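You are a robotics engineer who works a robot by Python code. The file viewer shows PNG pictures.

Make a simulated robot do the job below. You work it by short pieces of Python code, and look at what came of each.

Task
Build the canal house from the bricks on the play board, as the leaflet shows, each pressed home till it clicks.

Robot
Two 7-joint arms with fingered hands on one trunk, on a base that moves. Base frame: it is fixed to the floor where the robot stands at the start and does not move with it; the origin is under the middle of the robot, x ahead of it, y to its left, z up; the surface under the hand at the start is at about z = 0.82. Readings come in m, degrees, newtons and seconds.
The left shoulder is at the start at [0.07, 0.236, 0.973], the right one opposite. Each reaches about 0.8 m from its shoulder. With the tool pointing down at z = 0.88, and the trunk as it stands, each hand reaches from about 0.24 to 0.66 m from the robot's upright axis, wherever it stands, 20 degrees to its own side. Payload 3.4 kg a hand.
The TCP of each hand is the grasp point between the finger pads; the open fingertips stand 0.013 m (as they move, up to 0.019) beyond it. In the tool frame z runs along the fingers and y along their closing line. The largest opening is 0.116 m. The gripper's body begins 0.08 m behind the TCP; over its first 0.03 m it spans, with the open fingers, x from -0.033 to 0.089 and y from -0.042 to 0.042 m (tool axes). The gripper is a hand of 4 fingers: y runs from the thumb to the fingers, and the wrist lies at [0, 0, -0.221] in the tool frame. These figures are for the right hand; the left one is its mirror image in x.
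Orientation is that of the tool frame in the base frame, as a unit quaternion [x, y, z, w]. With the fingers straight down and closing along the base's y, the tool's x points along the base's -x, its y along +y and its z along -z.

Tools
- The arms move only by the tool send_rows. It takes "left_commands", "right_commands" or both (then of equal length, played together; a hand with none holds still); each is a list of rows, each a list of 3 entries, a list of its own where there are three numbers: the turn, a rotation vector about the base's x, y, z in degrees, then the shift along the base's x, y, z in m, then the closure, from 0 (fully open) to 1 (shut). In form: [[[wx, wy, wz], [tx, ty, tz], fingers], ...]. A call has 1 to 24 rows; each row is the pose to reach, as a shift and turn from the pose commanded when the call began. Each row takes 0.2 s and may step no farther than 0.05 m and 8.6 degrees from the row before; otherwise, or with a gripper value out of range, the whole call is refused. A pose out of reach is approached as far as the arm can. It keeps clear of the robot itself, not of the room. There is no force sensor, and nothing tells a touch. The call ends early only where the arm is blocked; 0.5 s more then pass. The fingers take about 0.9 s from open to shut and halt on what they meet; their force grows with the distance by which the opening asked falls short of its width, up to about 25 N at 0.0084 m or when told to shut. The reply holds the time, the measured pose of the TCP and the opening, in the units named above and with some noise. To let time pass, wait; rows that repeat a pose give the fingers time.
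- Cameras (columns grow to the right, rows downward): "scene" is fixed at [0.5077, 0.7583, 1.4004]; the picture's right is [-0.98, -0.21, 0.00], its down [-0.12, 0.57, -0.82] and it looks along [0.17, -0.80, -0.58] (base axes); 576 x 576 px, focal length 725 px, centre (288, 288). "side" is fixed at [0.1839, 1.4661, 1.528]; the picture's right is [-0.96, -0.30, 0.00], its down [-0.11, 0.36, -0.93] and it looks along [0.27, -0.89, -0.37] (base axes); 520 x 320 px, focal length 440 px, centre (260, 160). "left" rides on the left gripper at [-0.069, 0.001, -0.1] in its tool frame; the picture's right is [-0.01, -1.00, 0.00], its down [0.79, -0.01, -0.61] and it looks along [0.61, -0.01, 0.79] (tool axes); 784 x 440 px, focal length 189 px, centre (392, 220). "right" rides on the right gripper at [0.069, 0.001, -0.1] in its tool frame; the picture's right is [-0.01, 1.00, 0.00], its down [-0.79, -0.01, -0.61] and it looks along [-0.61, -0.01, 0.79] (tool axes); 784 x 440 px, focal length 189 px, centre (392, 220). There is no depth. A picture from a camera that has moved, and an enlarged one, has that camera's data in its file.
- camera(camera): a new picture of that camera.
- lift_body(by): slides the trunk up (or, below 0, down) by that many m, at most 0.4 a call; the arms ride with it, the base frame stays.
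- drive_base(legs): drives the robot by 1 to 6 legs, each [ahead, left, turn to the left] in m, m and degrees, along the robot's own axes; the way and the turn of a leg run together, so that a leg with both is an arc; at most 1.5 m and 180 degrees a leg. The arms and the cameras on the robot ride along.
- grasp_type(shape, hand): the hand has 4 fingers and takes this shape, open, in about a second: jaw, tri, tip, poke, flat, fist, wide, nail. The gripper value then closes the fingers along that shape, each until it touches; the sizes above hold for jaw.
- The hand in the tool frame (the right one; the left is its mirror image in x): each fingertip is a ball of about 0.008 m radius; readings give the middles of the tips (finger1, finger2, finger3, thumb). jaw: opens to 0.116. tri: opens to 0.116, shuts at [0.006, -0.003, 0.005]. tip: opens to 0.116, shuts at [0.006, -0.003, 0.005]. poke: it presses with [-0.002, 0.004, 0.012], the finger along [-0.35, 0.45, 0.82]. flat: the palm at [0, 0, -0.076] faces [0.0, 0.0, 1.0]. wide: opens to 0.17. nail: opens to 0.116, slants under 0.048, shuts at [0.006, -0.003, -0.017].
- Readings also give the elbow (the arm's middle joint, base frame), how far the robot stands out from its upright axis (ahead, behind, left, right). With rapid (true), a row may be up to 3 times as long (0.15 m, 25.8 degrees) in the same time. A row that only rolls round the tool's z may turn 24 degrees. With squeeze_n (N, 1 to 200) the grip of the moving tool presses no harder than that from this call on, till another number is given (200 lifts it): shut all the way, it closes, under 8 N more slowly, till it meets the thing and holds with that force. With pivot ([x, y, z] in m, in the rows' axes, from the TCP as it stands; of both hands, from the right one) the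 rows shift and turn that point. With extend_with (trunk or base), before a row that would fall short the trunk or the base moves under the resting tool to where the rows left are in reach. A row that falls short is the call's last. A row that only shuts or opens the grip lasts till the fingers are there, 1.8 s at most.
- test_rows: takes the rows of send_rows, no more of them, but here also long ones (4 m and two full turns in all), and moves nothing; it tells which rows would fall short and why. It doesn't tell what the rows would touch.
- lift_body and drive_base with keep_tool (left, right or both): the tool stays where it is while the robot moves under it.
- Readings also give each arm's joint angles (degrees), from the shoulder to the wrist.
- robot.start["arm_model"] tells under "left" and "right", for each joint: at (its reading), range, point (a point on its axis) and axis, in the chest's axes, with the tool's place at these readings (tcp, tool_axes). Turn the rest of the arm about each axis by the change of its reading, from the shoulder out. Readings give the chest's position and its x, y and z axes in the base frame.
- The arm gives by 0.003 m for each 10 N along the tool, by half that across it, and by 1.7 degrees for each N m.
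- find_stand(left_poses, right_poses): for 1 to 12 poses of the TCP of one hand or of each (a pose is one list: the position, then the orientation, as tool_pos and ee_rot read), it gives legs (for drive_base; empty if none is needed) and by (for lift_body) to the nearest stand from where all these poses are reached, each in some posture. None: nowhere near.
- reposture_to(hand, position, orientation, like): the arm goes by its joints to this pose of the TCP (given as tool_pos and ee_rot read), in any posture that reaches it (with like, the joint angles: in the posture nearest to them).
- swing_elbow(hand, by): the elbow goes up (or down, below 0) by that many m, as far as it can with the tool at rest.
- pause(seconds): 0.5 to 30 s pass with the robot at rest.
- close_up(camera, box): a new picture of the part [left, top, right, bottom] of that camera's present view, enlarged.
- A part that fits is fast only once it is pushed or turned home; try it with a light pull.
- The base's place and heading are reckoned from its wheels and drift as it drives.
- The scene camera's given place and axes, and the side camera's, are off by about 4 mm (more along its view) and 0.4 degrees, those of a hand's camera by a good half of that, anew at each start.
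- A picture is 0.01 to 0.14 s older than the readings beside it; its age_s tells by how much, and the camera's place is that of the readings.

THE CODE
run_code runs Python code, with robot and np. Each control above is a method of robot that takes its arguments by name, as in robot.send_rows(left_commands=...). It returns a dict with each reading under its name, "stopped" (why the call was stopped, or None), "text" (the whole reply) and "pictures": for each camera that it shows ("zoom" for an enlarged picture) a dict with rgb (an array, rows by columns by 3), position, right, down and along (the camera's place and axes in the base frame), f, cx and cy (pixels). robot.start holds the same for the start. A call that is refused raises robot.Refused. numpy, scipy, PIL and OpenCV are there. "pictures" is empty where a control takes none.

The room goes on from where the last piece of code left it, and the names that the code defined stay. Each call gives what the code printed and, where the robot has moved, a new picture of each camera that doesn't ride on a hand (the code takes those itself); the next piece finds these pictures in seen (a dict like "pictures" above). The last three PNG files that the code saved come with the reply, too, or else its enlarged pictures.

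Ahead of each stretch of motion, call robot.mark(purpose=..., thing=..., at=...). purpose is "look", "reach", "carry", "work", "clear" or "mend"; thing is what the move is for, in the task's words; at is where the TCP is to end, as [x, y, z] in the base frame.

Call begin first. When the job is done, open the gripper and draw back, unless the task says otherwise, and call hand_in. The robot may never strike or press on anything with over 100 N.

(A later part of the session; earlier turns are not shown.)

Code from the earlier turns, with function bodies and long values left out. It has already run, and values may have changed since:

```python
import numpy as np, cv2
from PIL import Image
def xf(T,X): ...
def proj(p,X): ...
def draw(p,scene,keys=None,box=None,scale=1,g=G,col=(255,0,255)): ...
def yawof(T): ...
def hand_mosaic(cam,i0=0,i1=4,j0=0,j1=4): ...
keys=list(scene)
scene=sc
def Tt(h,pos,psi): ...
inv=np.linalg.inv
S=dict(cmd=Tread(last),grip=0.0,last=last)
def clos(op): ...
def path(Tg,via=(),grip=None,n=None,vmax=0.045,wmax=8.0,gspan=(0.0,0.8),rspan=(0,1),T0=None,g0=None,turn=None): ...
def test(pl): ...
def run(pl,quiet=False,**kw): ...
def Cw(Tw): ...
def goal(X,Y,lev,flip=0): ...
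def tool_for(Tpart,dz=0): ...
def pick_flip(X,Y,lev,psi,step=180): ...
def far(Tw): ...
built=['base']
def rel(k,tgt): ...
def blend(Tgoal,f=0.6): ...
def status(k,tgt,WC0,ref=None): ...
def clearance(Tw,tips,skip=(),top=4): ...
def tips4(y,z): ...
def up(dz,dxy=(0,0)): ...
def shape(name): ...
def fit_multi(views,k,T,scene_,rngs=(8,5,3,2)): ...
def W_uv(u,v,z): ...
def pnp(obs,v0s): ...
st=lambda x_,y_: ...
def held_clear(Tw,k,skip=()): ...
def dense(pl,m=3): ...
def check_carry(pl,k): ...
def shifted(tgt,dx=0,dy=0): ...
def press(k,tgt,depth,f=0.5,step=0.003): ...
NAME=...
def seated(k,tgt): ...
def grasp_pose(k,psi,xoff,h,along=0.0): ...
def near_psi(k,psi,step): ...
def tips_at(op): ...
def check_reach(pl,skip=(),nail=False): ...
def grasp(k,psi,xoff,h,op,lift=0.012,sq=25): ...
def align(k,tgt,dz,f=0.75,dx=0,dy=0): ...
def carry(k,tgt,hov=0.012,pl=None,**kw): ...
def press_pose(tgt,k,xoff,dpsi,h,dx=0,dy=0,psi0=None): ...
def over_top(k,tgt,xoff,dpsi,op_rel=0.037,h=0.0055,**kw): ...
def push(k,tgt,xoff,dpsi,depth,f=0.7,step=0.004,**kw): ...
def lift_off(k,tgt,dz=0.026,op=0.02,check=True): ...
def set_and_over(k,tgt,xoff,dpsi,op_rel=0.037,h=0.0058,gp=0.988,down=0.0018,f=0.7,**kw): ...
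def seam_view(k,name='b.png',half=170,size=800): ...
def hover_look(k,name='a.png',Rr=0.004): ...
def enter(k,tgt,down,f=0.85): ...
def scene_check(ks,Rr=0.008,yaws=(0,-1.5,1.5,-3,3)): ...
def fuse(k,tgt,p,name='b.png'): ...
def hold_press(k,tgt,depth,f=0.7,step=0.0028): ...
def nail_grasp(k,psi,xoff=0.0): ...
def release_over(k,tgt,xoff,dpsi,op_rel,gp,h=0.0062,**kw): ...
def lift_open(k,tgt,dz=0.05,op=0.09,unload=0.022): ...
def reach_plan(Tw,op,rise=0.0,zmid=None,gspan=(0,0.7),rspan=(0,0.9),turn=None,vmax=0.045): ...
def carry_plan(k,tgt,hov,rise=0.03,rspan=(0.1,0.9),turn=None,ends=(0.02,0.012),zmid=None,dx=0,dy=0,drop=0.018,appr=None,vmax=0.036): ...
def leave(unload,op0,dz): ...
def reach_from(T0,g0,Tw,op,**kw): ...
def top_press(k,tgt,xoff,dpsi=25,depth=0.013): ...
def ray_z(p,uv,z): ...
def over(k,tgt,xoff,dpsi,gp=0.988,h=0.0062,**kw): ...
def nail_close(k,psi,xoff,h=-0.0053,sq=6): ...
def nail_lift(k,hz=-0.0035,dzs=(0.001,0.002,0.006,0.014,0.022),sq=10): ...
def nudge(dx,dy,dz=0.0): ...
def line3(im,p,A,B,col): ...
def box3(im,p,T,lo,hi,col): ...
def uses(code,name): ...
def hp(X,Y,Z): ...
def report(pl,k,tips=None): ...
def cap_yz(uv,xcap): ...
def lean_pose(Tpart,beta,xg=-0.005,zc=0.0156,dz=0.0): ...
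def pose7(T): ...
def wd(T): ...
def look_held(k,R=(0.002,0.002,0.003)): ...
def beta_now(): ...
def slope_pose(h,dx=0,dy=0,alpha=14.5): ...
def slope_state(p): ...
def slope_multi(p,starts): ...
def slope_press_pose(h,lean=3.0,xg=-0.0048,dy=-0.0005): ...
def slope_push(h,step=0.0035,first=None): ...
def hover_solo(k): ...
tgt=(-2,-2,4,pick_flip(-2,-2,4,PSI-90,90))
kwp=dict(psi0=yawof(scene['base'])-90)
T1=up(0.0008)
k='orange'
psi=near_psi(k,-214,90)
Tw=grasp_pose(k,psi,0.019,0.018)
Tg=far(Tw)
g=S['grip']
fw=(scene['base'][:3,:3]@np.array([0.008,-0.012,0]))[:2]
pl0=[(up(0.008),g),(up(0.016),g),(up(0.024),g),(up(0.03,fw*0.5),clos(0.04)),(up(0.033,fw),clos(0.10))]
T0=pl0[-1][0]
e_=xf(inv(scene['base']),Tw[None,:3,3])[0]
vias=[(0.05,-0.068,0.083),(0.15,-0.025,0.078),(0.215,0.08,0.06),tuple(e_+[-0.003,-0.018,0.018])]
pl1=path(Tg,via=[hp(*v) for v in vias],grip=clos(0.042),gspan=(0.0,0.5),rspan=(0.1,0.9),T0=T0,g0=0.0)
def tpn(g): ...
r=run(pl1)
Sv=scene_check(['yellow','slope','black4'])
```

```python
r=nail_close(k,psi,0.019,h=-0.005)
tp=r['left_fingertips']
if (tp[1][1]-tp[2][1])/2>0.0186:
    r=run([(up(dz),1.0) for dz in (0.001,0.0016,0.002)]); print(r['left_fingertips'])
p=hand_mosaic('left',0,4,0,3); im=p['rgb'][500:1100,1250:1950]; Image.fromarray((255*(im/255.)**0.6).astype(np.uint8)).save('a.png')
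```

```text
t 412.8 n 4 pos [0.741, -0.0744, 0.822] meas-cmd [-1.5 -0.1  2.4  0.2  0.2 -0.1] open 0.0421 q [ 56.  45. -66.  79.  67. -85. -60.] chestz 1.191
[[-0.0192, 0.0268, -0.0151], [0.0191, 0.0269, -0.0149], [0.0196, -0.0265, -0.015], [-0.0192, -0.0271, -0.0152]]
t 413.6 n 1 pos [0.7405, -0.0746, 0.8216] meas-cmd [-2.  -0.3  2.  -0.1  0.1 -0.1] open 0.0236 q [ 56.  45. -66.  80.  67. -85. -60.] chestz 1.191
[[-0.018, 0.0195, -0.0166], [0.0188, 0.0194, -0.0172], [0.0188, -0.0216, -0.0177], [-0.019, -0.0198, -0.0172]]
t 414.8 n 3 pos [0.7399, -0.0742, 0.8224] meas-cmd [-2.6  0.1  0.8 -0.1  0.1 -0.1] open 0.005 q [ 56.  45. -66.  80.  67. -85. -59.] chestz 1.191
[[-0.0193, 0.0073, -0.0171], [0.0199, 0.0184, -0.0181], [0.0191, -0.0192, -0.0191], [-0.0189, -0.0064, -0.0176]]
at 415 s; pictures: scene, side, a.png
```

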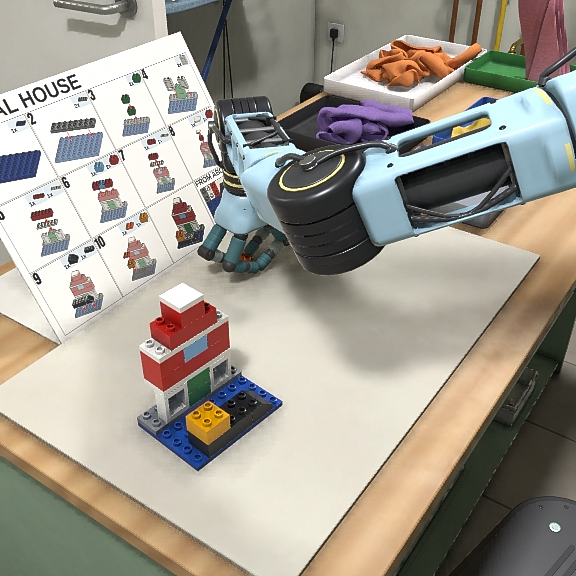

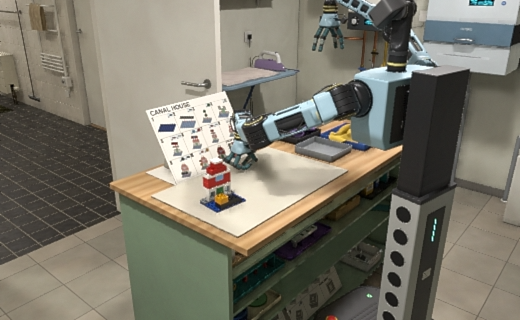

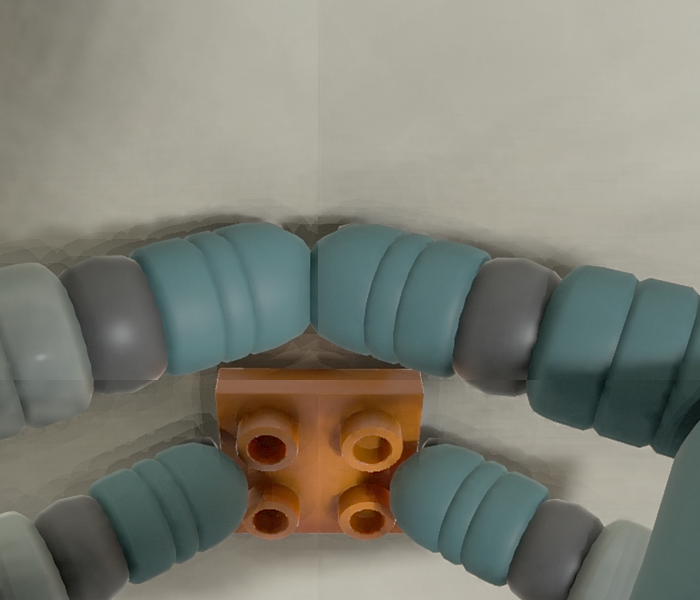

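```python
r=run([(up(dz),1.0) for dz in (0.001,0.0016)],squeeze_n=8); print(r['left_fingertips'])
p=hand_mosaic('left',0,4,0,3); im=p['rgb'][500:1100,1250:1950]; Image.fromarray((255*(im/255.)**0.6).astype(np.uint8)).save('b.png')
tp=r['left_fingertips']
if (tp[1][1]-tp[2][1])/2<0.0184:
    S['hold'][2,3]=-0.0035
    robot.mark(purpose='carry',thing=NAME[k],at=[float(v) for v in up(0.019)[:3,3]])
    r=run([(up(dz),1.0) for dz in (0.003,0.011,0.019)]); print(r['left_fingertips'])
    p=look_held(k)
    im=draw(p,scene,box=[1250,500,1950,1100],scale=1.0); Image.fromarray((255*(im/255.)**0.6).astype(np.uint8)).save('a.png')
```

```text
t 415.7 n 2 pos [0.7403, -0.0745, 0.8249] meas-cmd [-2.2 -0.2  1.7 -0.1  0.1 -0.1] open 0.0027 q [ 56.  45. -65.  80.  67. -85. -59.] chestz 1.1909
[[-0.0193, 0.0056, -0.0171], [0.0192, 0.0171, -0.0186], [0.0191, -0.0192, -0.0191], [-0.0195, -0.005, -0.0179]]
t 416.8 n 3 pos [0.7382, -0.0731, 0.8425] meas-cmd [-4.3  1.2  0.3 -0.1  0.1 -0.1] open 0.0028 q [ 57.  46. -65.  82.  68. -88. -59.] chestz 1.1909
[[-0.0193, 0.0056, -0.0171], [0.0192, 0.0171, -0.0186], [0.0191, -0.0192, -0.0191], [-0.0195, -0.005, -0.0179]]
moved in hand [-0.84 -0.07 -0.36 -0.12  0.03  0.26] 0.23 150
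balls [[6.3, -38.3, 13.9], [17.9, 0.2, 15.5], [-18.4, 0.2, 16.0], [-4.3, -38.4, 14.7]] height 17.8 tilt [-0.12  0.25]
at 417 s; pictures: scene, side, b.png, a.png
```

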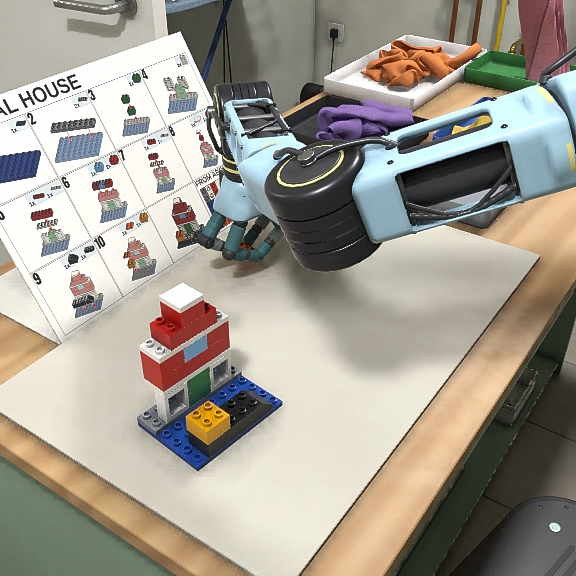

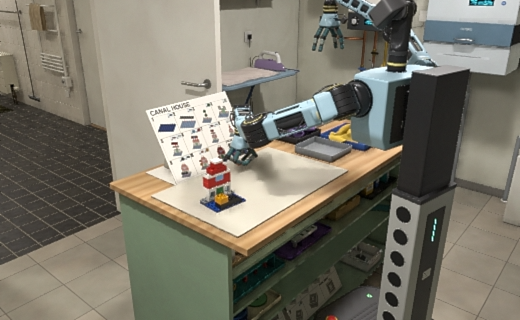

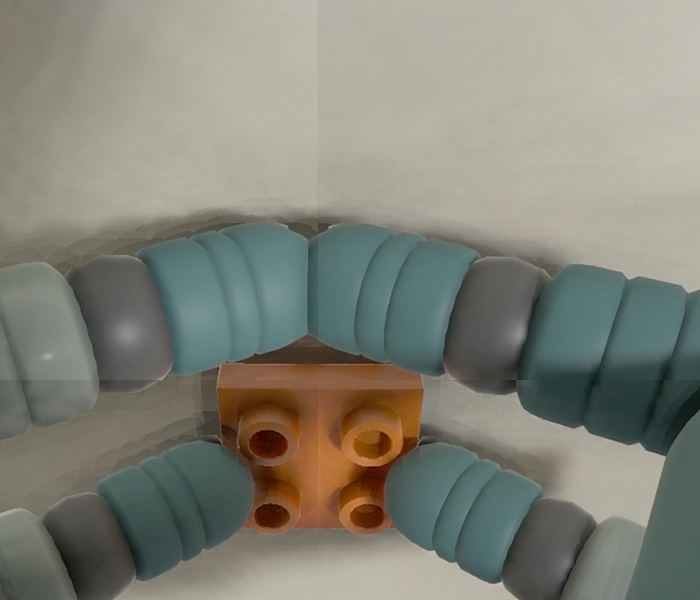

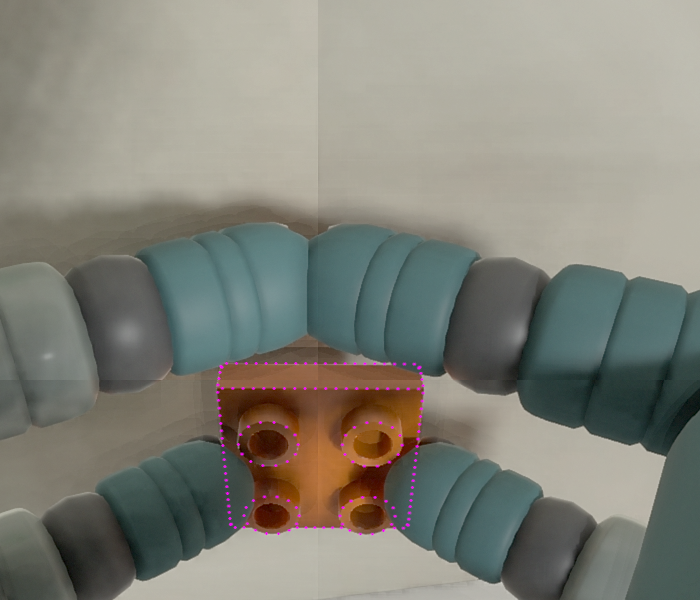

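```python
PSI=yawof(scene['base'])
tgt=(-2,-2,7,pick_flip(-2,-2,7,PSI-90,90)); print(tgt)
Th=tool_for(shifted(tgt,0,-0.002),0.012); Tg=far(Th); e_=xf(inv(scene['base']),Th[None,:3,3])[0]; print(e_)
vias=[(0.232,0.155,0.034),(0.2,0.035,0.058),(0.115,-0.062,0.072),tuple(e_+[0.024,-0.014,0.014])]
pl=path(Tg,via=[hp(*v) for v in vias],rspan=(0.05,0.7),vmax=0.038)
report(pl,k); print([wd(T) for T,_ in pl])
```

```text
(-2, -2, 7, 0)
[-0.0312 -0.0529  0.0536]
rows 15 every row is in reach
part [202.3, 192.4, 173.7, 153.2, 137.2, 122.8, 106.5, 86.5, 68.4, 49.8, 44.0, 25.1, 19.0, 10.5, 7.0] 13.4
hand [(73.6, 'leaflet'), (89.2, 'leaflet'), (115.7, 'leaflet'), (115.7, 'redC'), (100.6, 'whiteB'), (78.9, 'whiteB'), (58.6, 'whiteB'), (44.4, 'whiteB'), (48.2, 'whiteB'), (56.3, 'red4'), (51.7, 'tile'), (36.0, 'yellow'), (31.2, 'yellow'), (22.8, 'yellow'), (19.0, 'yellow')] (19.0, 'yellow')
[0.479, 0.465, 0.438, 0.402, 0.366, 0.334, 0.308, 0.287, 0.276, 0.284, 0.305, 0.333, 0.359, 0.375, 0.38]
at 417 s; pictures: scene, side
```

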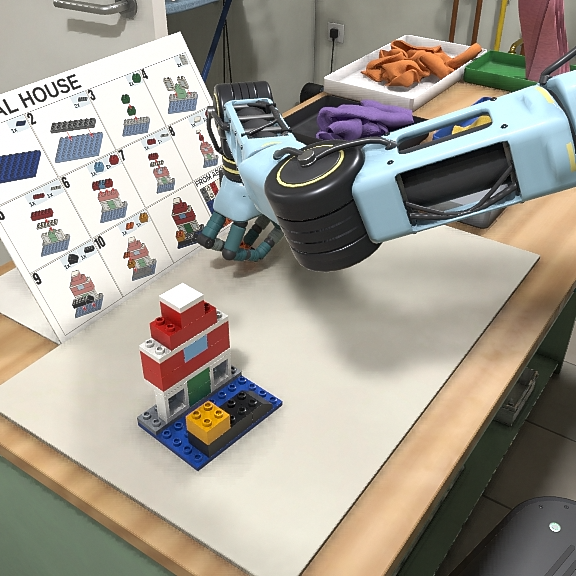

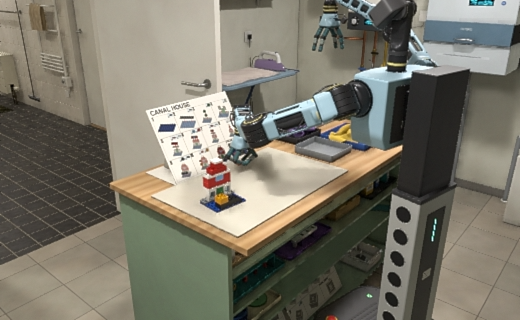

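```python
p=carry(k,tgt,pl=pl)
p=align(k,tgt,0.0064,f=0.85); fuse(k,tgt,p)
```

```text
t 420.2 n 15 pos [0.6756, 0.2757, 0.8846] meas-cmd [-1.5  4.4  3.4  0.2  0.1 -0.2] open 0.0028 q [ 45. 114. -74. 112.  97. -60. -87.] chestz 1.1873
look: shift mm [-0.04 -1.48 -2.54] deg [-0.02 -0.51 -0.16] err 0.32 727 W [0.6797 0.271  0.8842] 149.78 W-read [ 0.8 -1.7 -2. ]
held: moved in hand [-0.09  0.13 -0.07] hold [18.84 -0.71 -3.21] err 0.23 145
rel [-4.03 -0.89 14.7   0.38 -0.53 -0.79]
rel [ 0.78 -0.63  5.58 -0.21  0.05 -0.03] hold [18.6 -0.7 -3.4]
fused rel [ 0.83 -0.88  5.83 -0.39 -0.14 -0.02] 0.32 [38, 146] base in scene view [-0.01  0.05  0.01]
at 421 s; pictures: scene, side, a.png, b.png
```

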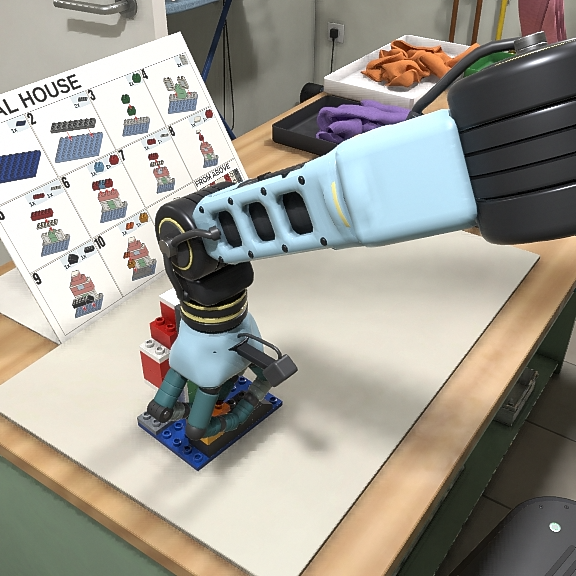

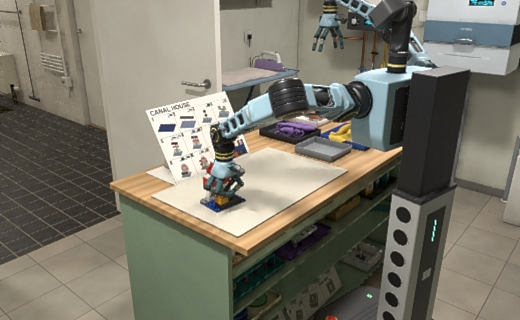

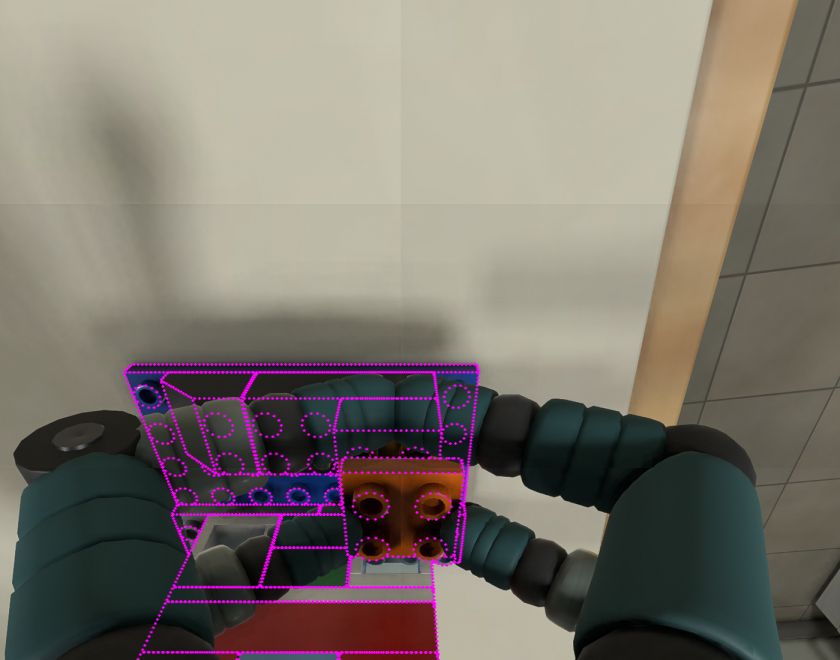

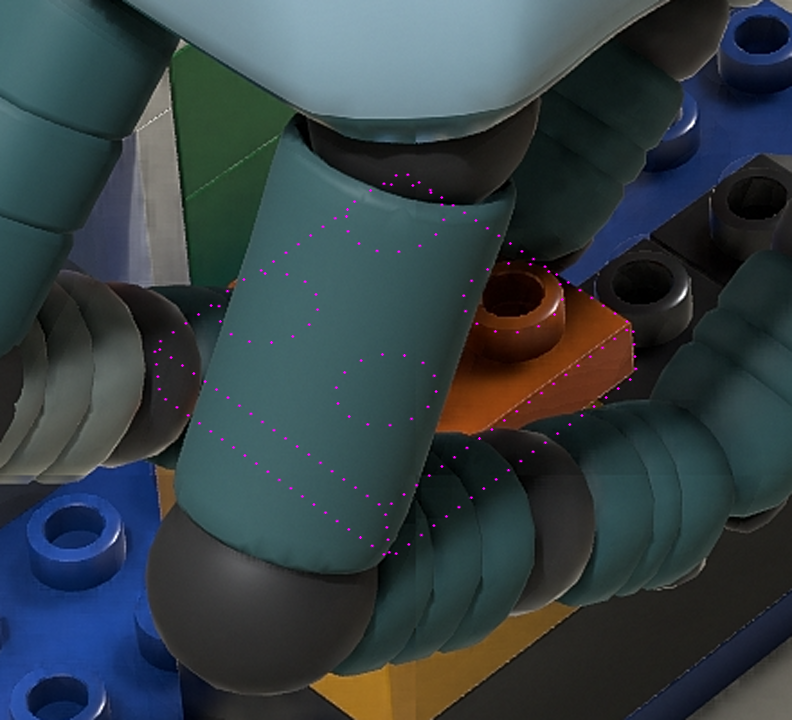

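```python
S['WCfree']=S['WC'].copy(); g=S['grip']
Td=blend(Cw(tool_for(goal(*tgt),0.0026)),0.85); z0=S['cmd'][2,3]; pl=[]
for s in (0.05,0.5,1.0):
    T=Td.copy(); T[2,3]=z0+(Td[2,3]-z0)*s; pl.append((T,g))
run(pl,quiet=True); p=status(k,tgt,S['WCfree']); fuse(k,tgt,p)
```

```text
rel [-0.05  0.22  3.03 -1.57 -0.48  0.07] give [ 0.2 -0.1  0.7] hold [18.5 -0.7 -3.4] tips [[-0.0193, 0.0056, -0.0171], [0.0192, 0.0171, -0.0186], [0.0191, -0.0192, -0.0191], [-0.0195, -0.005, -0.0179]]
fused rel [ 0.05 -0.3   3.52 -1.98 -0.72  0.14] 0.34 [36, 148] base in scene view [-0.07  0.25 -0.1 ]
at 422 s; pictures: scene, side, b.png
```

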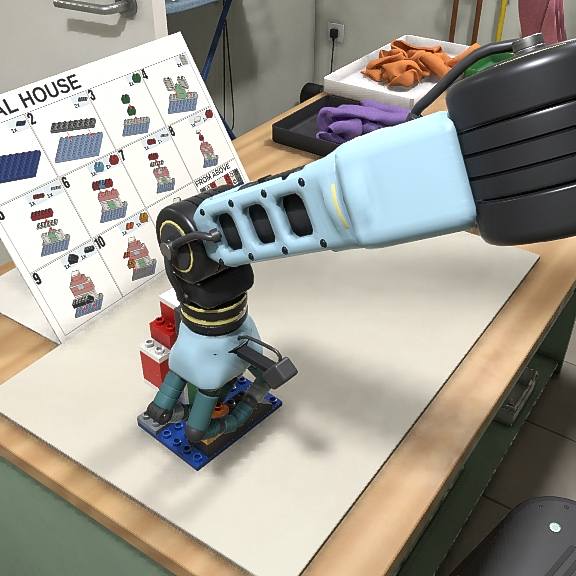

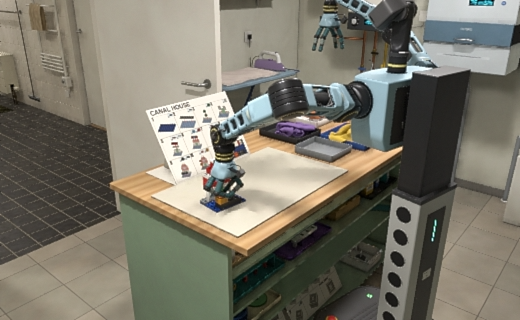

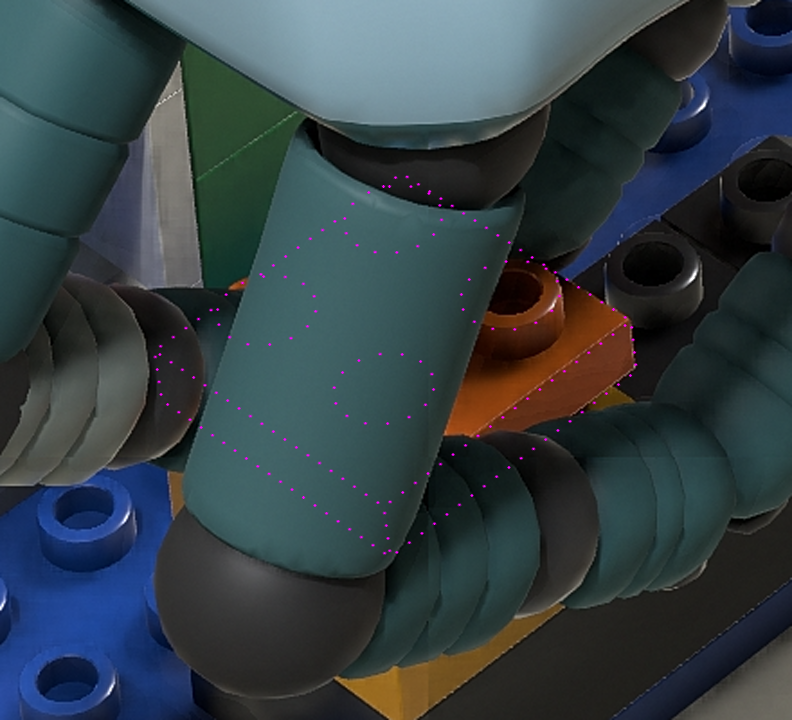

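```python
S['tipz']=-0.0068
kwp=dict(psi0=yawof(scene['base'])-90)
print(clearance(press_pose(tgt,k,0.019,25,-0.005,**kwp),tips4(0.0105,-0.019),skip=[k]),clearance(press_pose(tgt,k,0.019,25,0.007,**kwp),tips4(0.026,-0.015),skip=[k]))
r=run([(up(0),clos(0.040))]); print(r['left_fingertips'])
if min(abs(t[1]) for t in r['left_fingertips'])>0.023:
    p=over(k,tgt,0.019,25,gp=clos(0.008),h=0.007,**kwp)
    fuse(k,tgt,p)
    im=draw(p,scene,box=[1250,500,1950,1100],scale=1.0); Image.fromarray((255*(im/255.)**0.6).astype(np.uint8)).save('a.png')
```

```text
[(9.8, 'yellow'), (15.1, 'lblue'), (15.1, 'redC'), (16.1, 'whiteB')] [(12.5, 'red4'), (13.0, 'whiteB'), (15.2, 'redC'), (15.4, 'lblue')]
t 422.9 n 1 pos [0.6735, 0.2693, 0.8707] meas-cmd [-3.5  1.2  1.1  0.2  0.1  0.2] open 0.0401 q [ 44. 112. -74. 112.  95. -59. -84.] chestz 1.1872
[[-0.019, 0.0262, -0.0157], [0.0185, 0.0259, -0.0165], [0.0187, -0.0272, -0.0161], [-0.019, -0.025, -0.016]]
t 424.5 n 5 pos [0.6712, 0.2623, 0.8819] meas-cmd [-3.4  1.2  0.4  0.2  0.   0.1] open 0.0107 q [ 46. 113. -74. 113.  95. -61. -58.] chestz 1.1884
[[-0.0186, 0.0131, -0.0178], [0.0193, 0.0129, -0.0182], [0.0192, -0.0131, -0.0176], [-0.0197, -0.0129, -0.0178]]
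rel [-0.03  0.06  3.43 -1.62 -0.35 -0.08] 0.14 167 tool off [ 0.5  0.1 -0.9]
fused rel [ 0.01 -0.03  3.55 -1.64 -0.36  0.  ] 0.15 [29, 166] base in scene view [-0.07  0.27 -0.11]
at 424 s; pictures: scene, side, b.png, a.png
```

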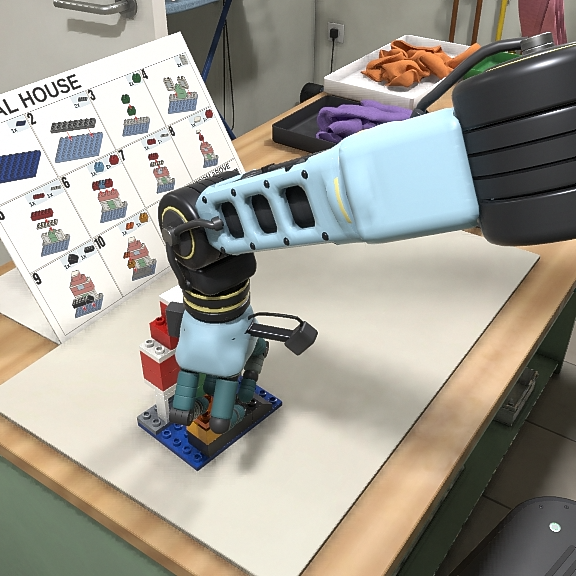

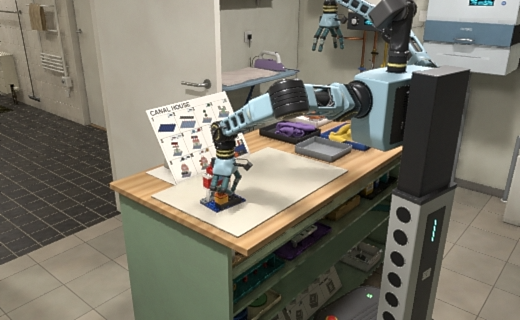

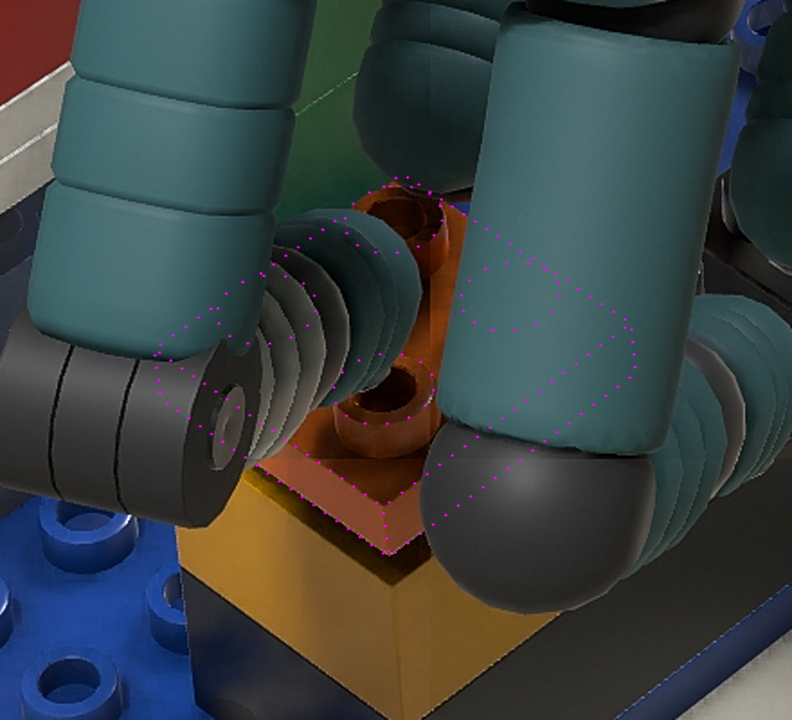

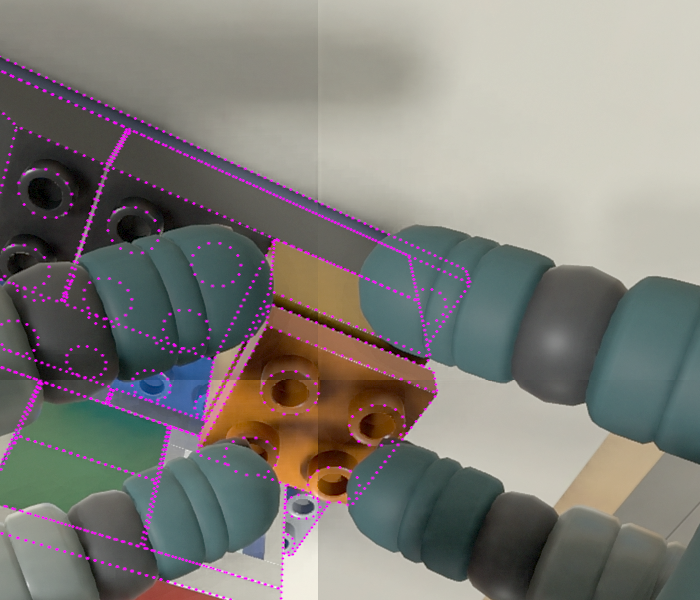

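```python
p=push(k,tgt,0.019,25,0.0125,f=0.6,step=0.0028,**kwp); fuse(k,tgt,p)
im=draw(p,scene,box=[1250,500,1950,1100],scale=1.0); Image.fromarray((255*(im/255.)**0.6).astype(np.uint8)).save('a.png')
```

```text
t 426.5 n 7 pos [0.6715, 0.2617, 0.8718] meas-cmd [-2.9  0.7  8.9 -0.1 -0.7 -0.2] open 0.008 q [ 46. 112. -76. 113.  94. -58. -59.] chestz 1.1896
rel [-0.08  0.19 -0.41 -0.03 -0.21 -0.03] 0.27 97 give [ 0.3 -2.2  8. ] TCP over stud tops -10.9 [[-0.0189, 0.0117, -0.0183], [0.0191, 0.0094, -0.0207], [0.0196, -0.0099, -0.019], [-0.019, -0.0125, -0.0174]]
fused rel [-0.07  0.12 -0.27  0.04 -0.03  0.06] 0.3 [26, 130] base in scene view [-0.1   0.26 -0.1 ]
at 426 s; pictures: scene, side, b.png, a.png
```

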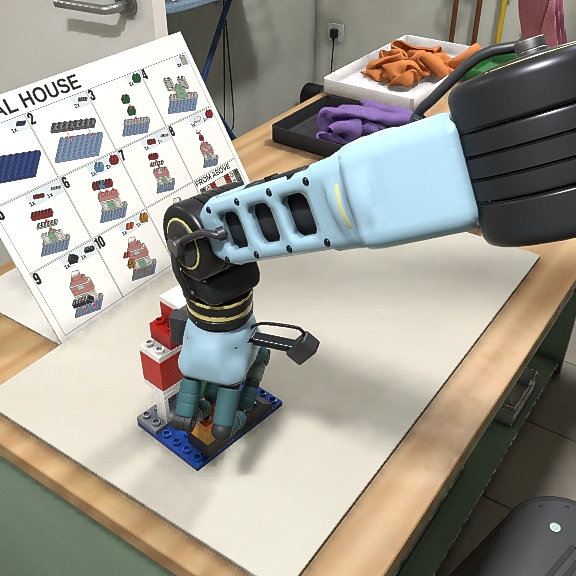

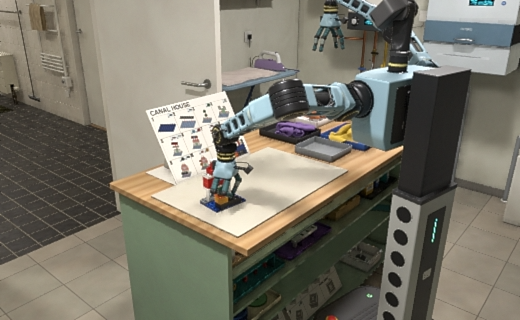

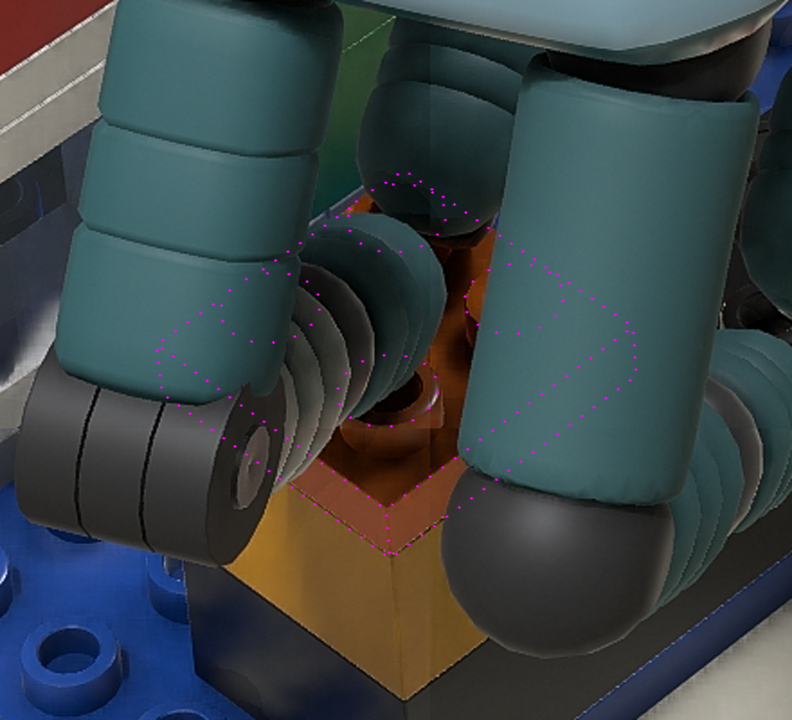

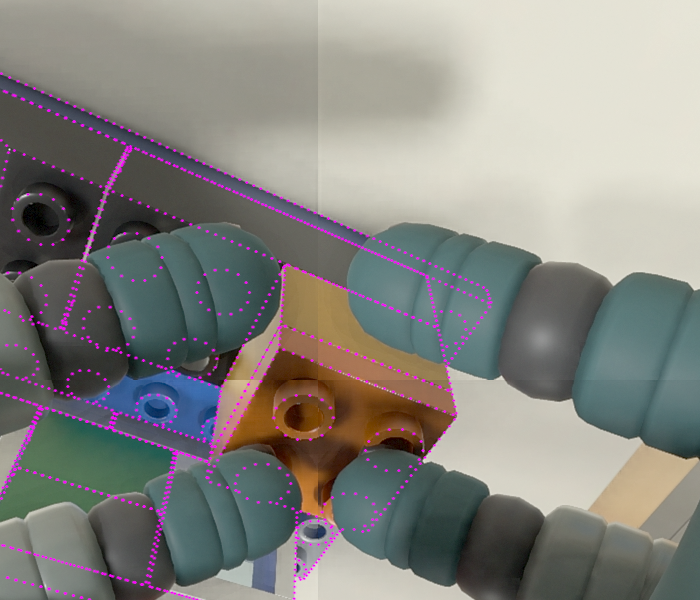

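```python
seated(k,tgt)
S['cmd0']=S['cmd'].copy(); S['W0']=S['WCfree']@S['cmd']
g=S['grip']; pl0=[(up(0.007),g),(up(0.015),g),(up(0.025),g)]; T0=pl0[-1][0]
Tw=Tt('left',xf(scene['base'],np.array([[0.2,0.02,0.19]]))[0],-150); Tg=far(Tw)
vias=[(-0.005,-0.062,0.10),(0.07,-0.066,0.15),(0.15,-0.025,0.18)]
pl1=path(Tg,via=[hp(*v) for v in vias],grip=0.0,gspan=(0.15,0.7),rspan=(0.4,1.0),T0=T0,g0=g)
t_=test(pl0+pl1).split('\n')[0]; print(len(pl1),t_); print([wd(T) for T,_ in pl1])
cl=[clearance(S['WC']@T,tpn(g_),top=1)[0] for T,g_ in pl1]; print(cl)
if t_.startswith('every') and min(cl)[0]>12:
    robot.mark(purpose='clear',thing='canal house',at=[float(v) for v in Tg[:3,3]])
    r=run(pl0+pl1,squeeze_n=25); print(r['left_fingertips'])
    Sv=scene_check([q for q in built if q!='base'])
    uv=proj(Sv,np.array([xf(scene['base'],np.array([[x_,y_,z_]]))[0] for x_ in(-0.064,0.064) for y_ in(-0.048,0.048) for z_ in(0,)]+[scene['tile'][:3,3]+[0,0,0.02]]))
    lo=(uv.min(0)-40).astype(int).clip(0); hi=(uv.max(0)+40).astype(int)
    Image.fromarray(Sv['rgb'][lo[1]:hi[1],lo[0]:hi[0]]).save('b.png')
    p=hand_mosaic('left',0,4,0,3); Image.fromarray(p['rgb'][100:1300,700:2500]).resize((1080,720),Image.LANCZOS).save('a.png')
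```

```text
9 every row is in reach
[0.366, 0.345, 0.314, 0.29, 0.283, 0.285, 0.296, 0.313, 0.321]
[(19.2, 'red4'), (30.7, 'tile'), (52.2, 'red4'), (70.3, 'whiteB'), (77.1, 'tile'), (90.1, 'tile'), (109.0, 'red4'), (123.9, 'whiteB'), (130.6, 'whiteB')]
t 429.4 n 12 pos [0.6221, 0.033, 1.0179] meas-cmd [-3.6  1.4  1.1  0.3  0.3 -0. ] open 0.1157 q [  50.   75.  -36.  126.   91. -108.   21.] chestz 1.1877
[[-0.019, 0.0658, 0.0046], [0.0193, 0.0661, 0.0053], [0.0183, -0.0668, 0.0056], [-0.0177, -0.0668, 0.005]]
base moved [-0.08  0.23 -0.12] 0.34 634
  grayA height over seat mm -0.03 err 0.41 192
  grayB height over seat mm 0.11 err 0.33 104
  greenA height over seat mm 0.53 err 0.13 62
  greenB height over seat mm 0.23 err 0.46 62
  winA height over seat mm 0.25 err 0.39 135
  winB height over seat mm 0.28 err 0.45 91
  whiteA height over seat mm 0.4 err 0.17 175
  red6 height over seat mm 0.32 err 0.32 202
  lblue height over seat mm 0.02 err 0.37 63
  redA height over seat mm 0.54 err 0.29 116
  redC height over seat mm 0.41 err 0.44 65
  whiteB height over seat mm 0.39 err 0.46 266
  red4 height over seat mm 0.34 err 0.49 248
  redB height over seat mm 0.69 err 0.3 116
  tile height over seat mm 0.42 err 0.52 125
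  black4 height over seat mm 0.17 err 0.42 259
  slope height over seat mm 0.26 err 0.41 176
  yellow height over seat mm 0.29 err 0.25 115
  orange height over seat mm -0.06 err 0.35 234
at 429 s; pictures: scene, side, b.png, a.png
```

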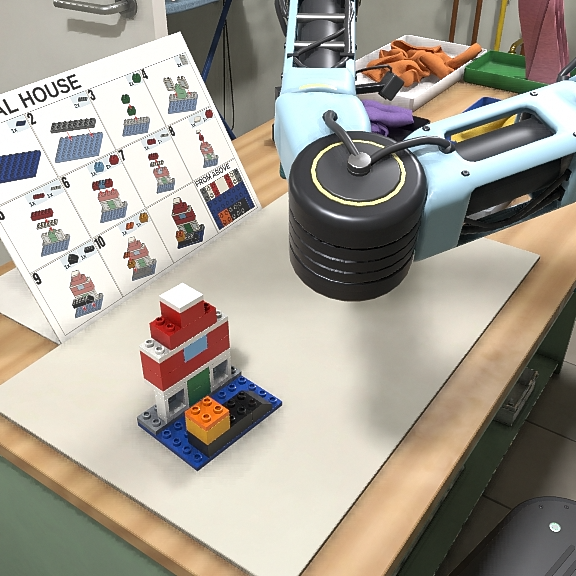

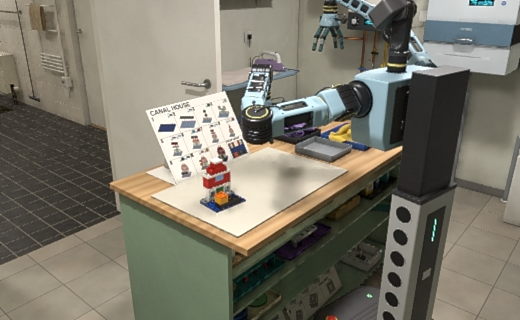

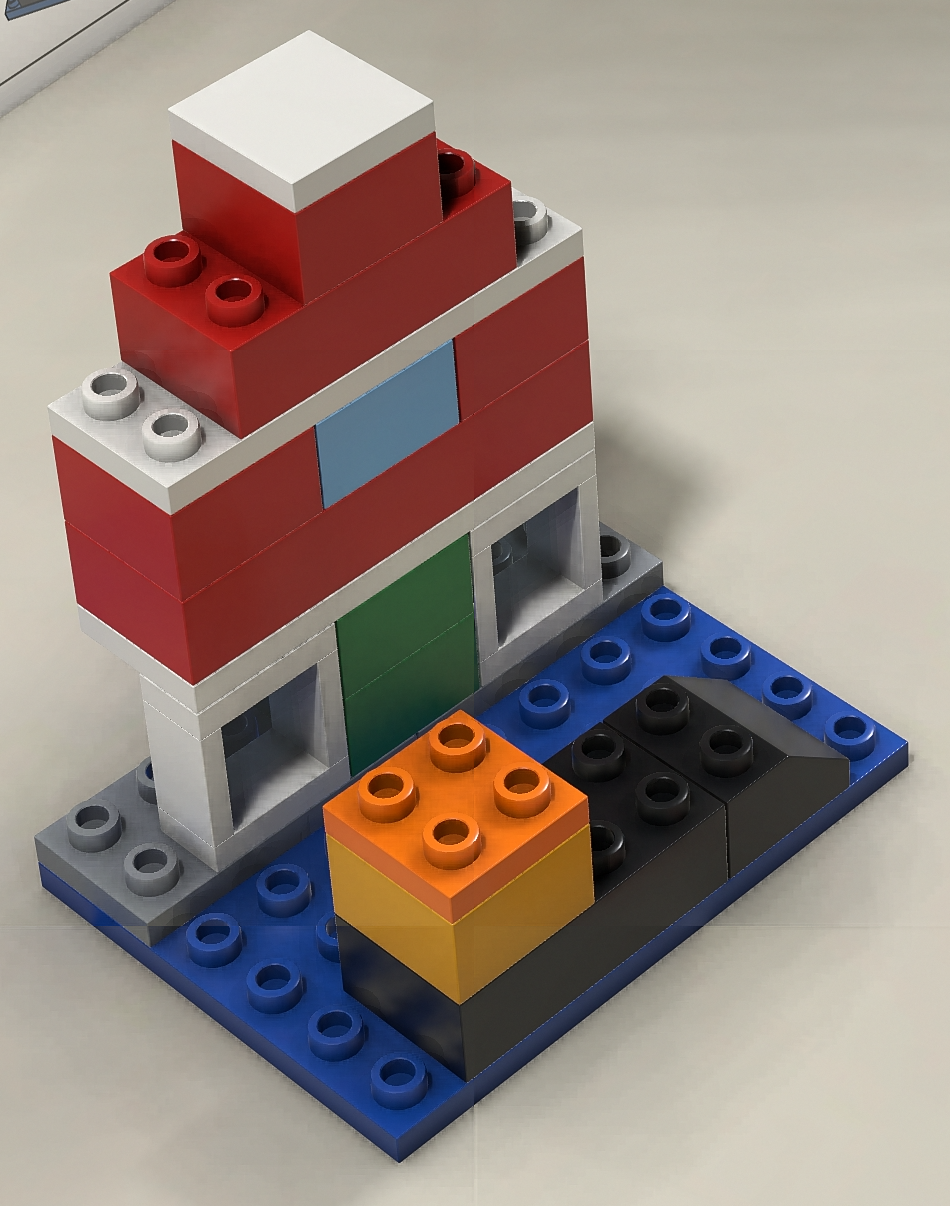

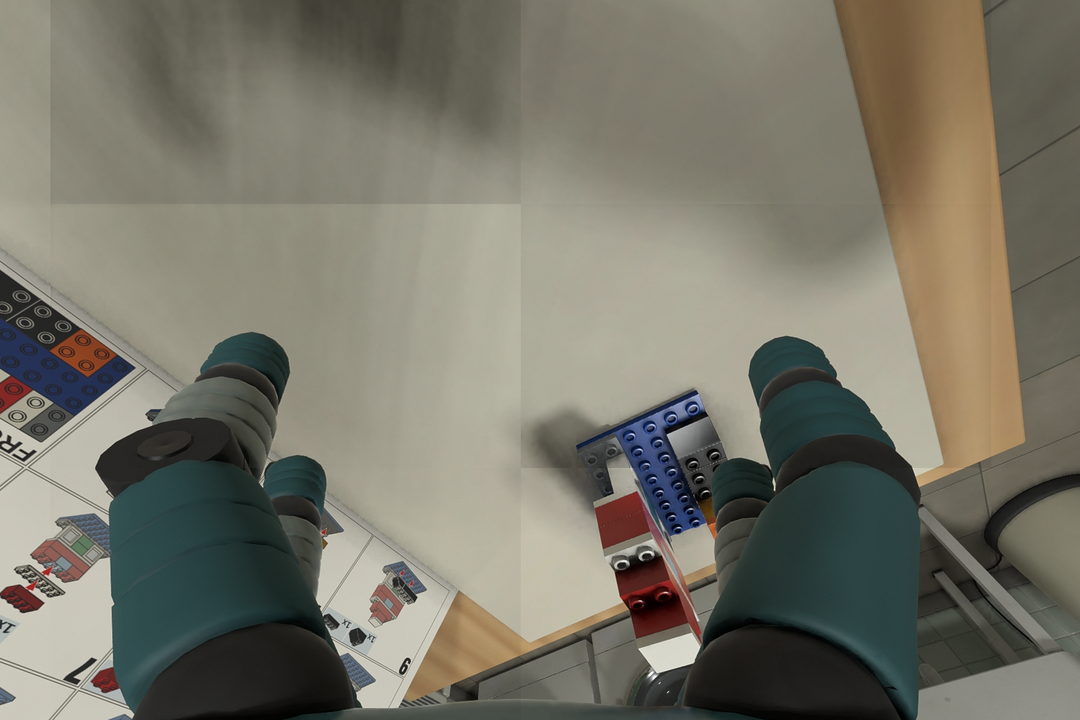

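```python
a=robot.close_up(camera='scene',box=[160,155,260,255])['pictures']['zoom']['rgb']
b=robot.close_up(camera='scene',box=[50,225,170,335])['pictures']['zoom']['rgb']
Image.fromarray(a).resize((760,760),Image.LANCZOS).save('a.png'); Image.fromarray(b).save('b.png')
print(len(built),sorted(set(keys)-set(built)))
```

```text
20 []
at 429 s; pictures: a.png, b.png
```

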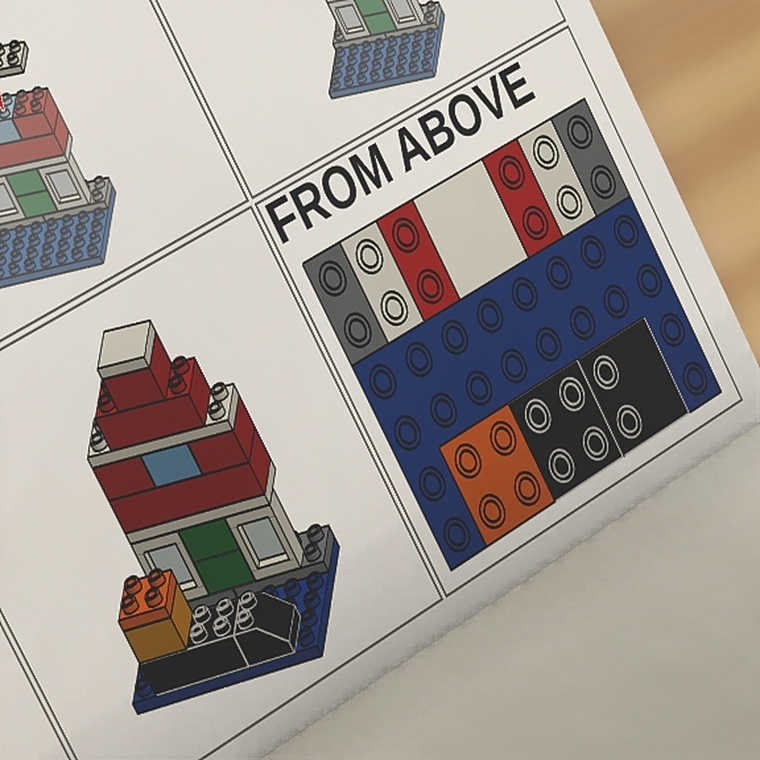

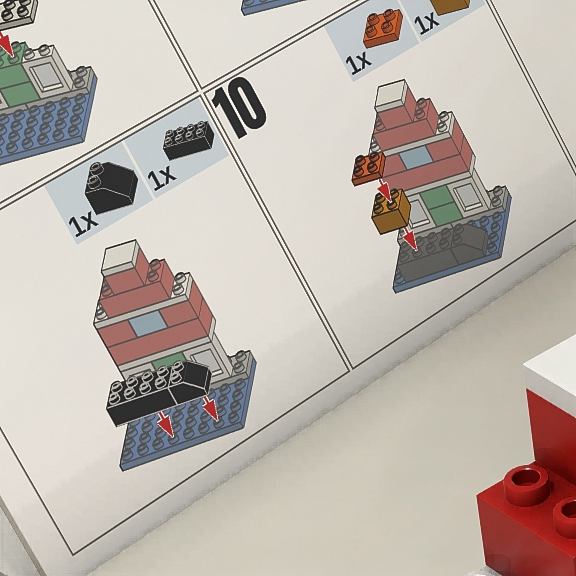

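Request:
hand_in()

```text
Handed in.
```

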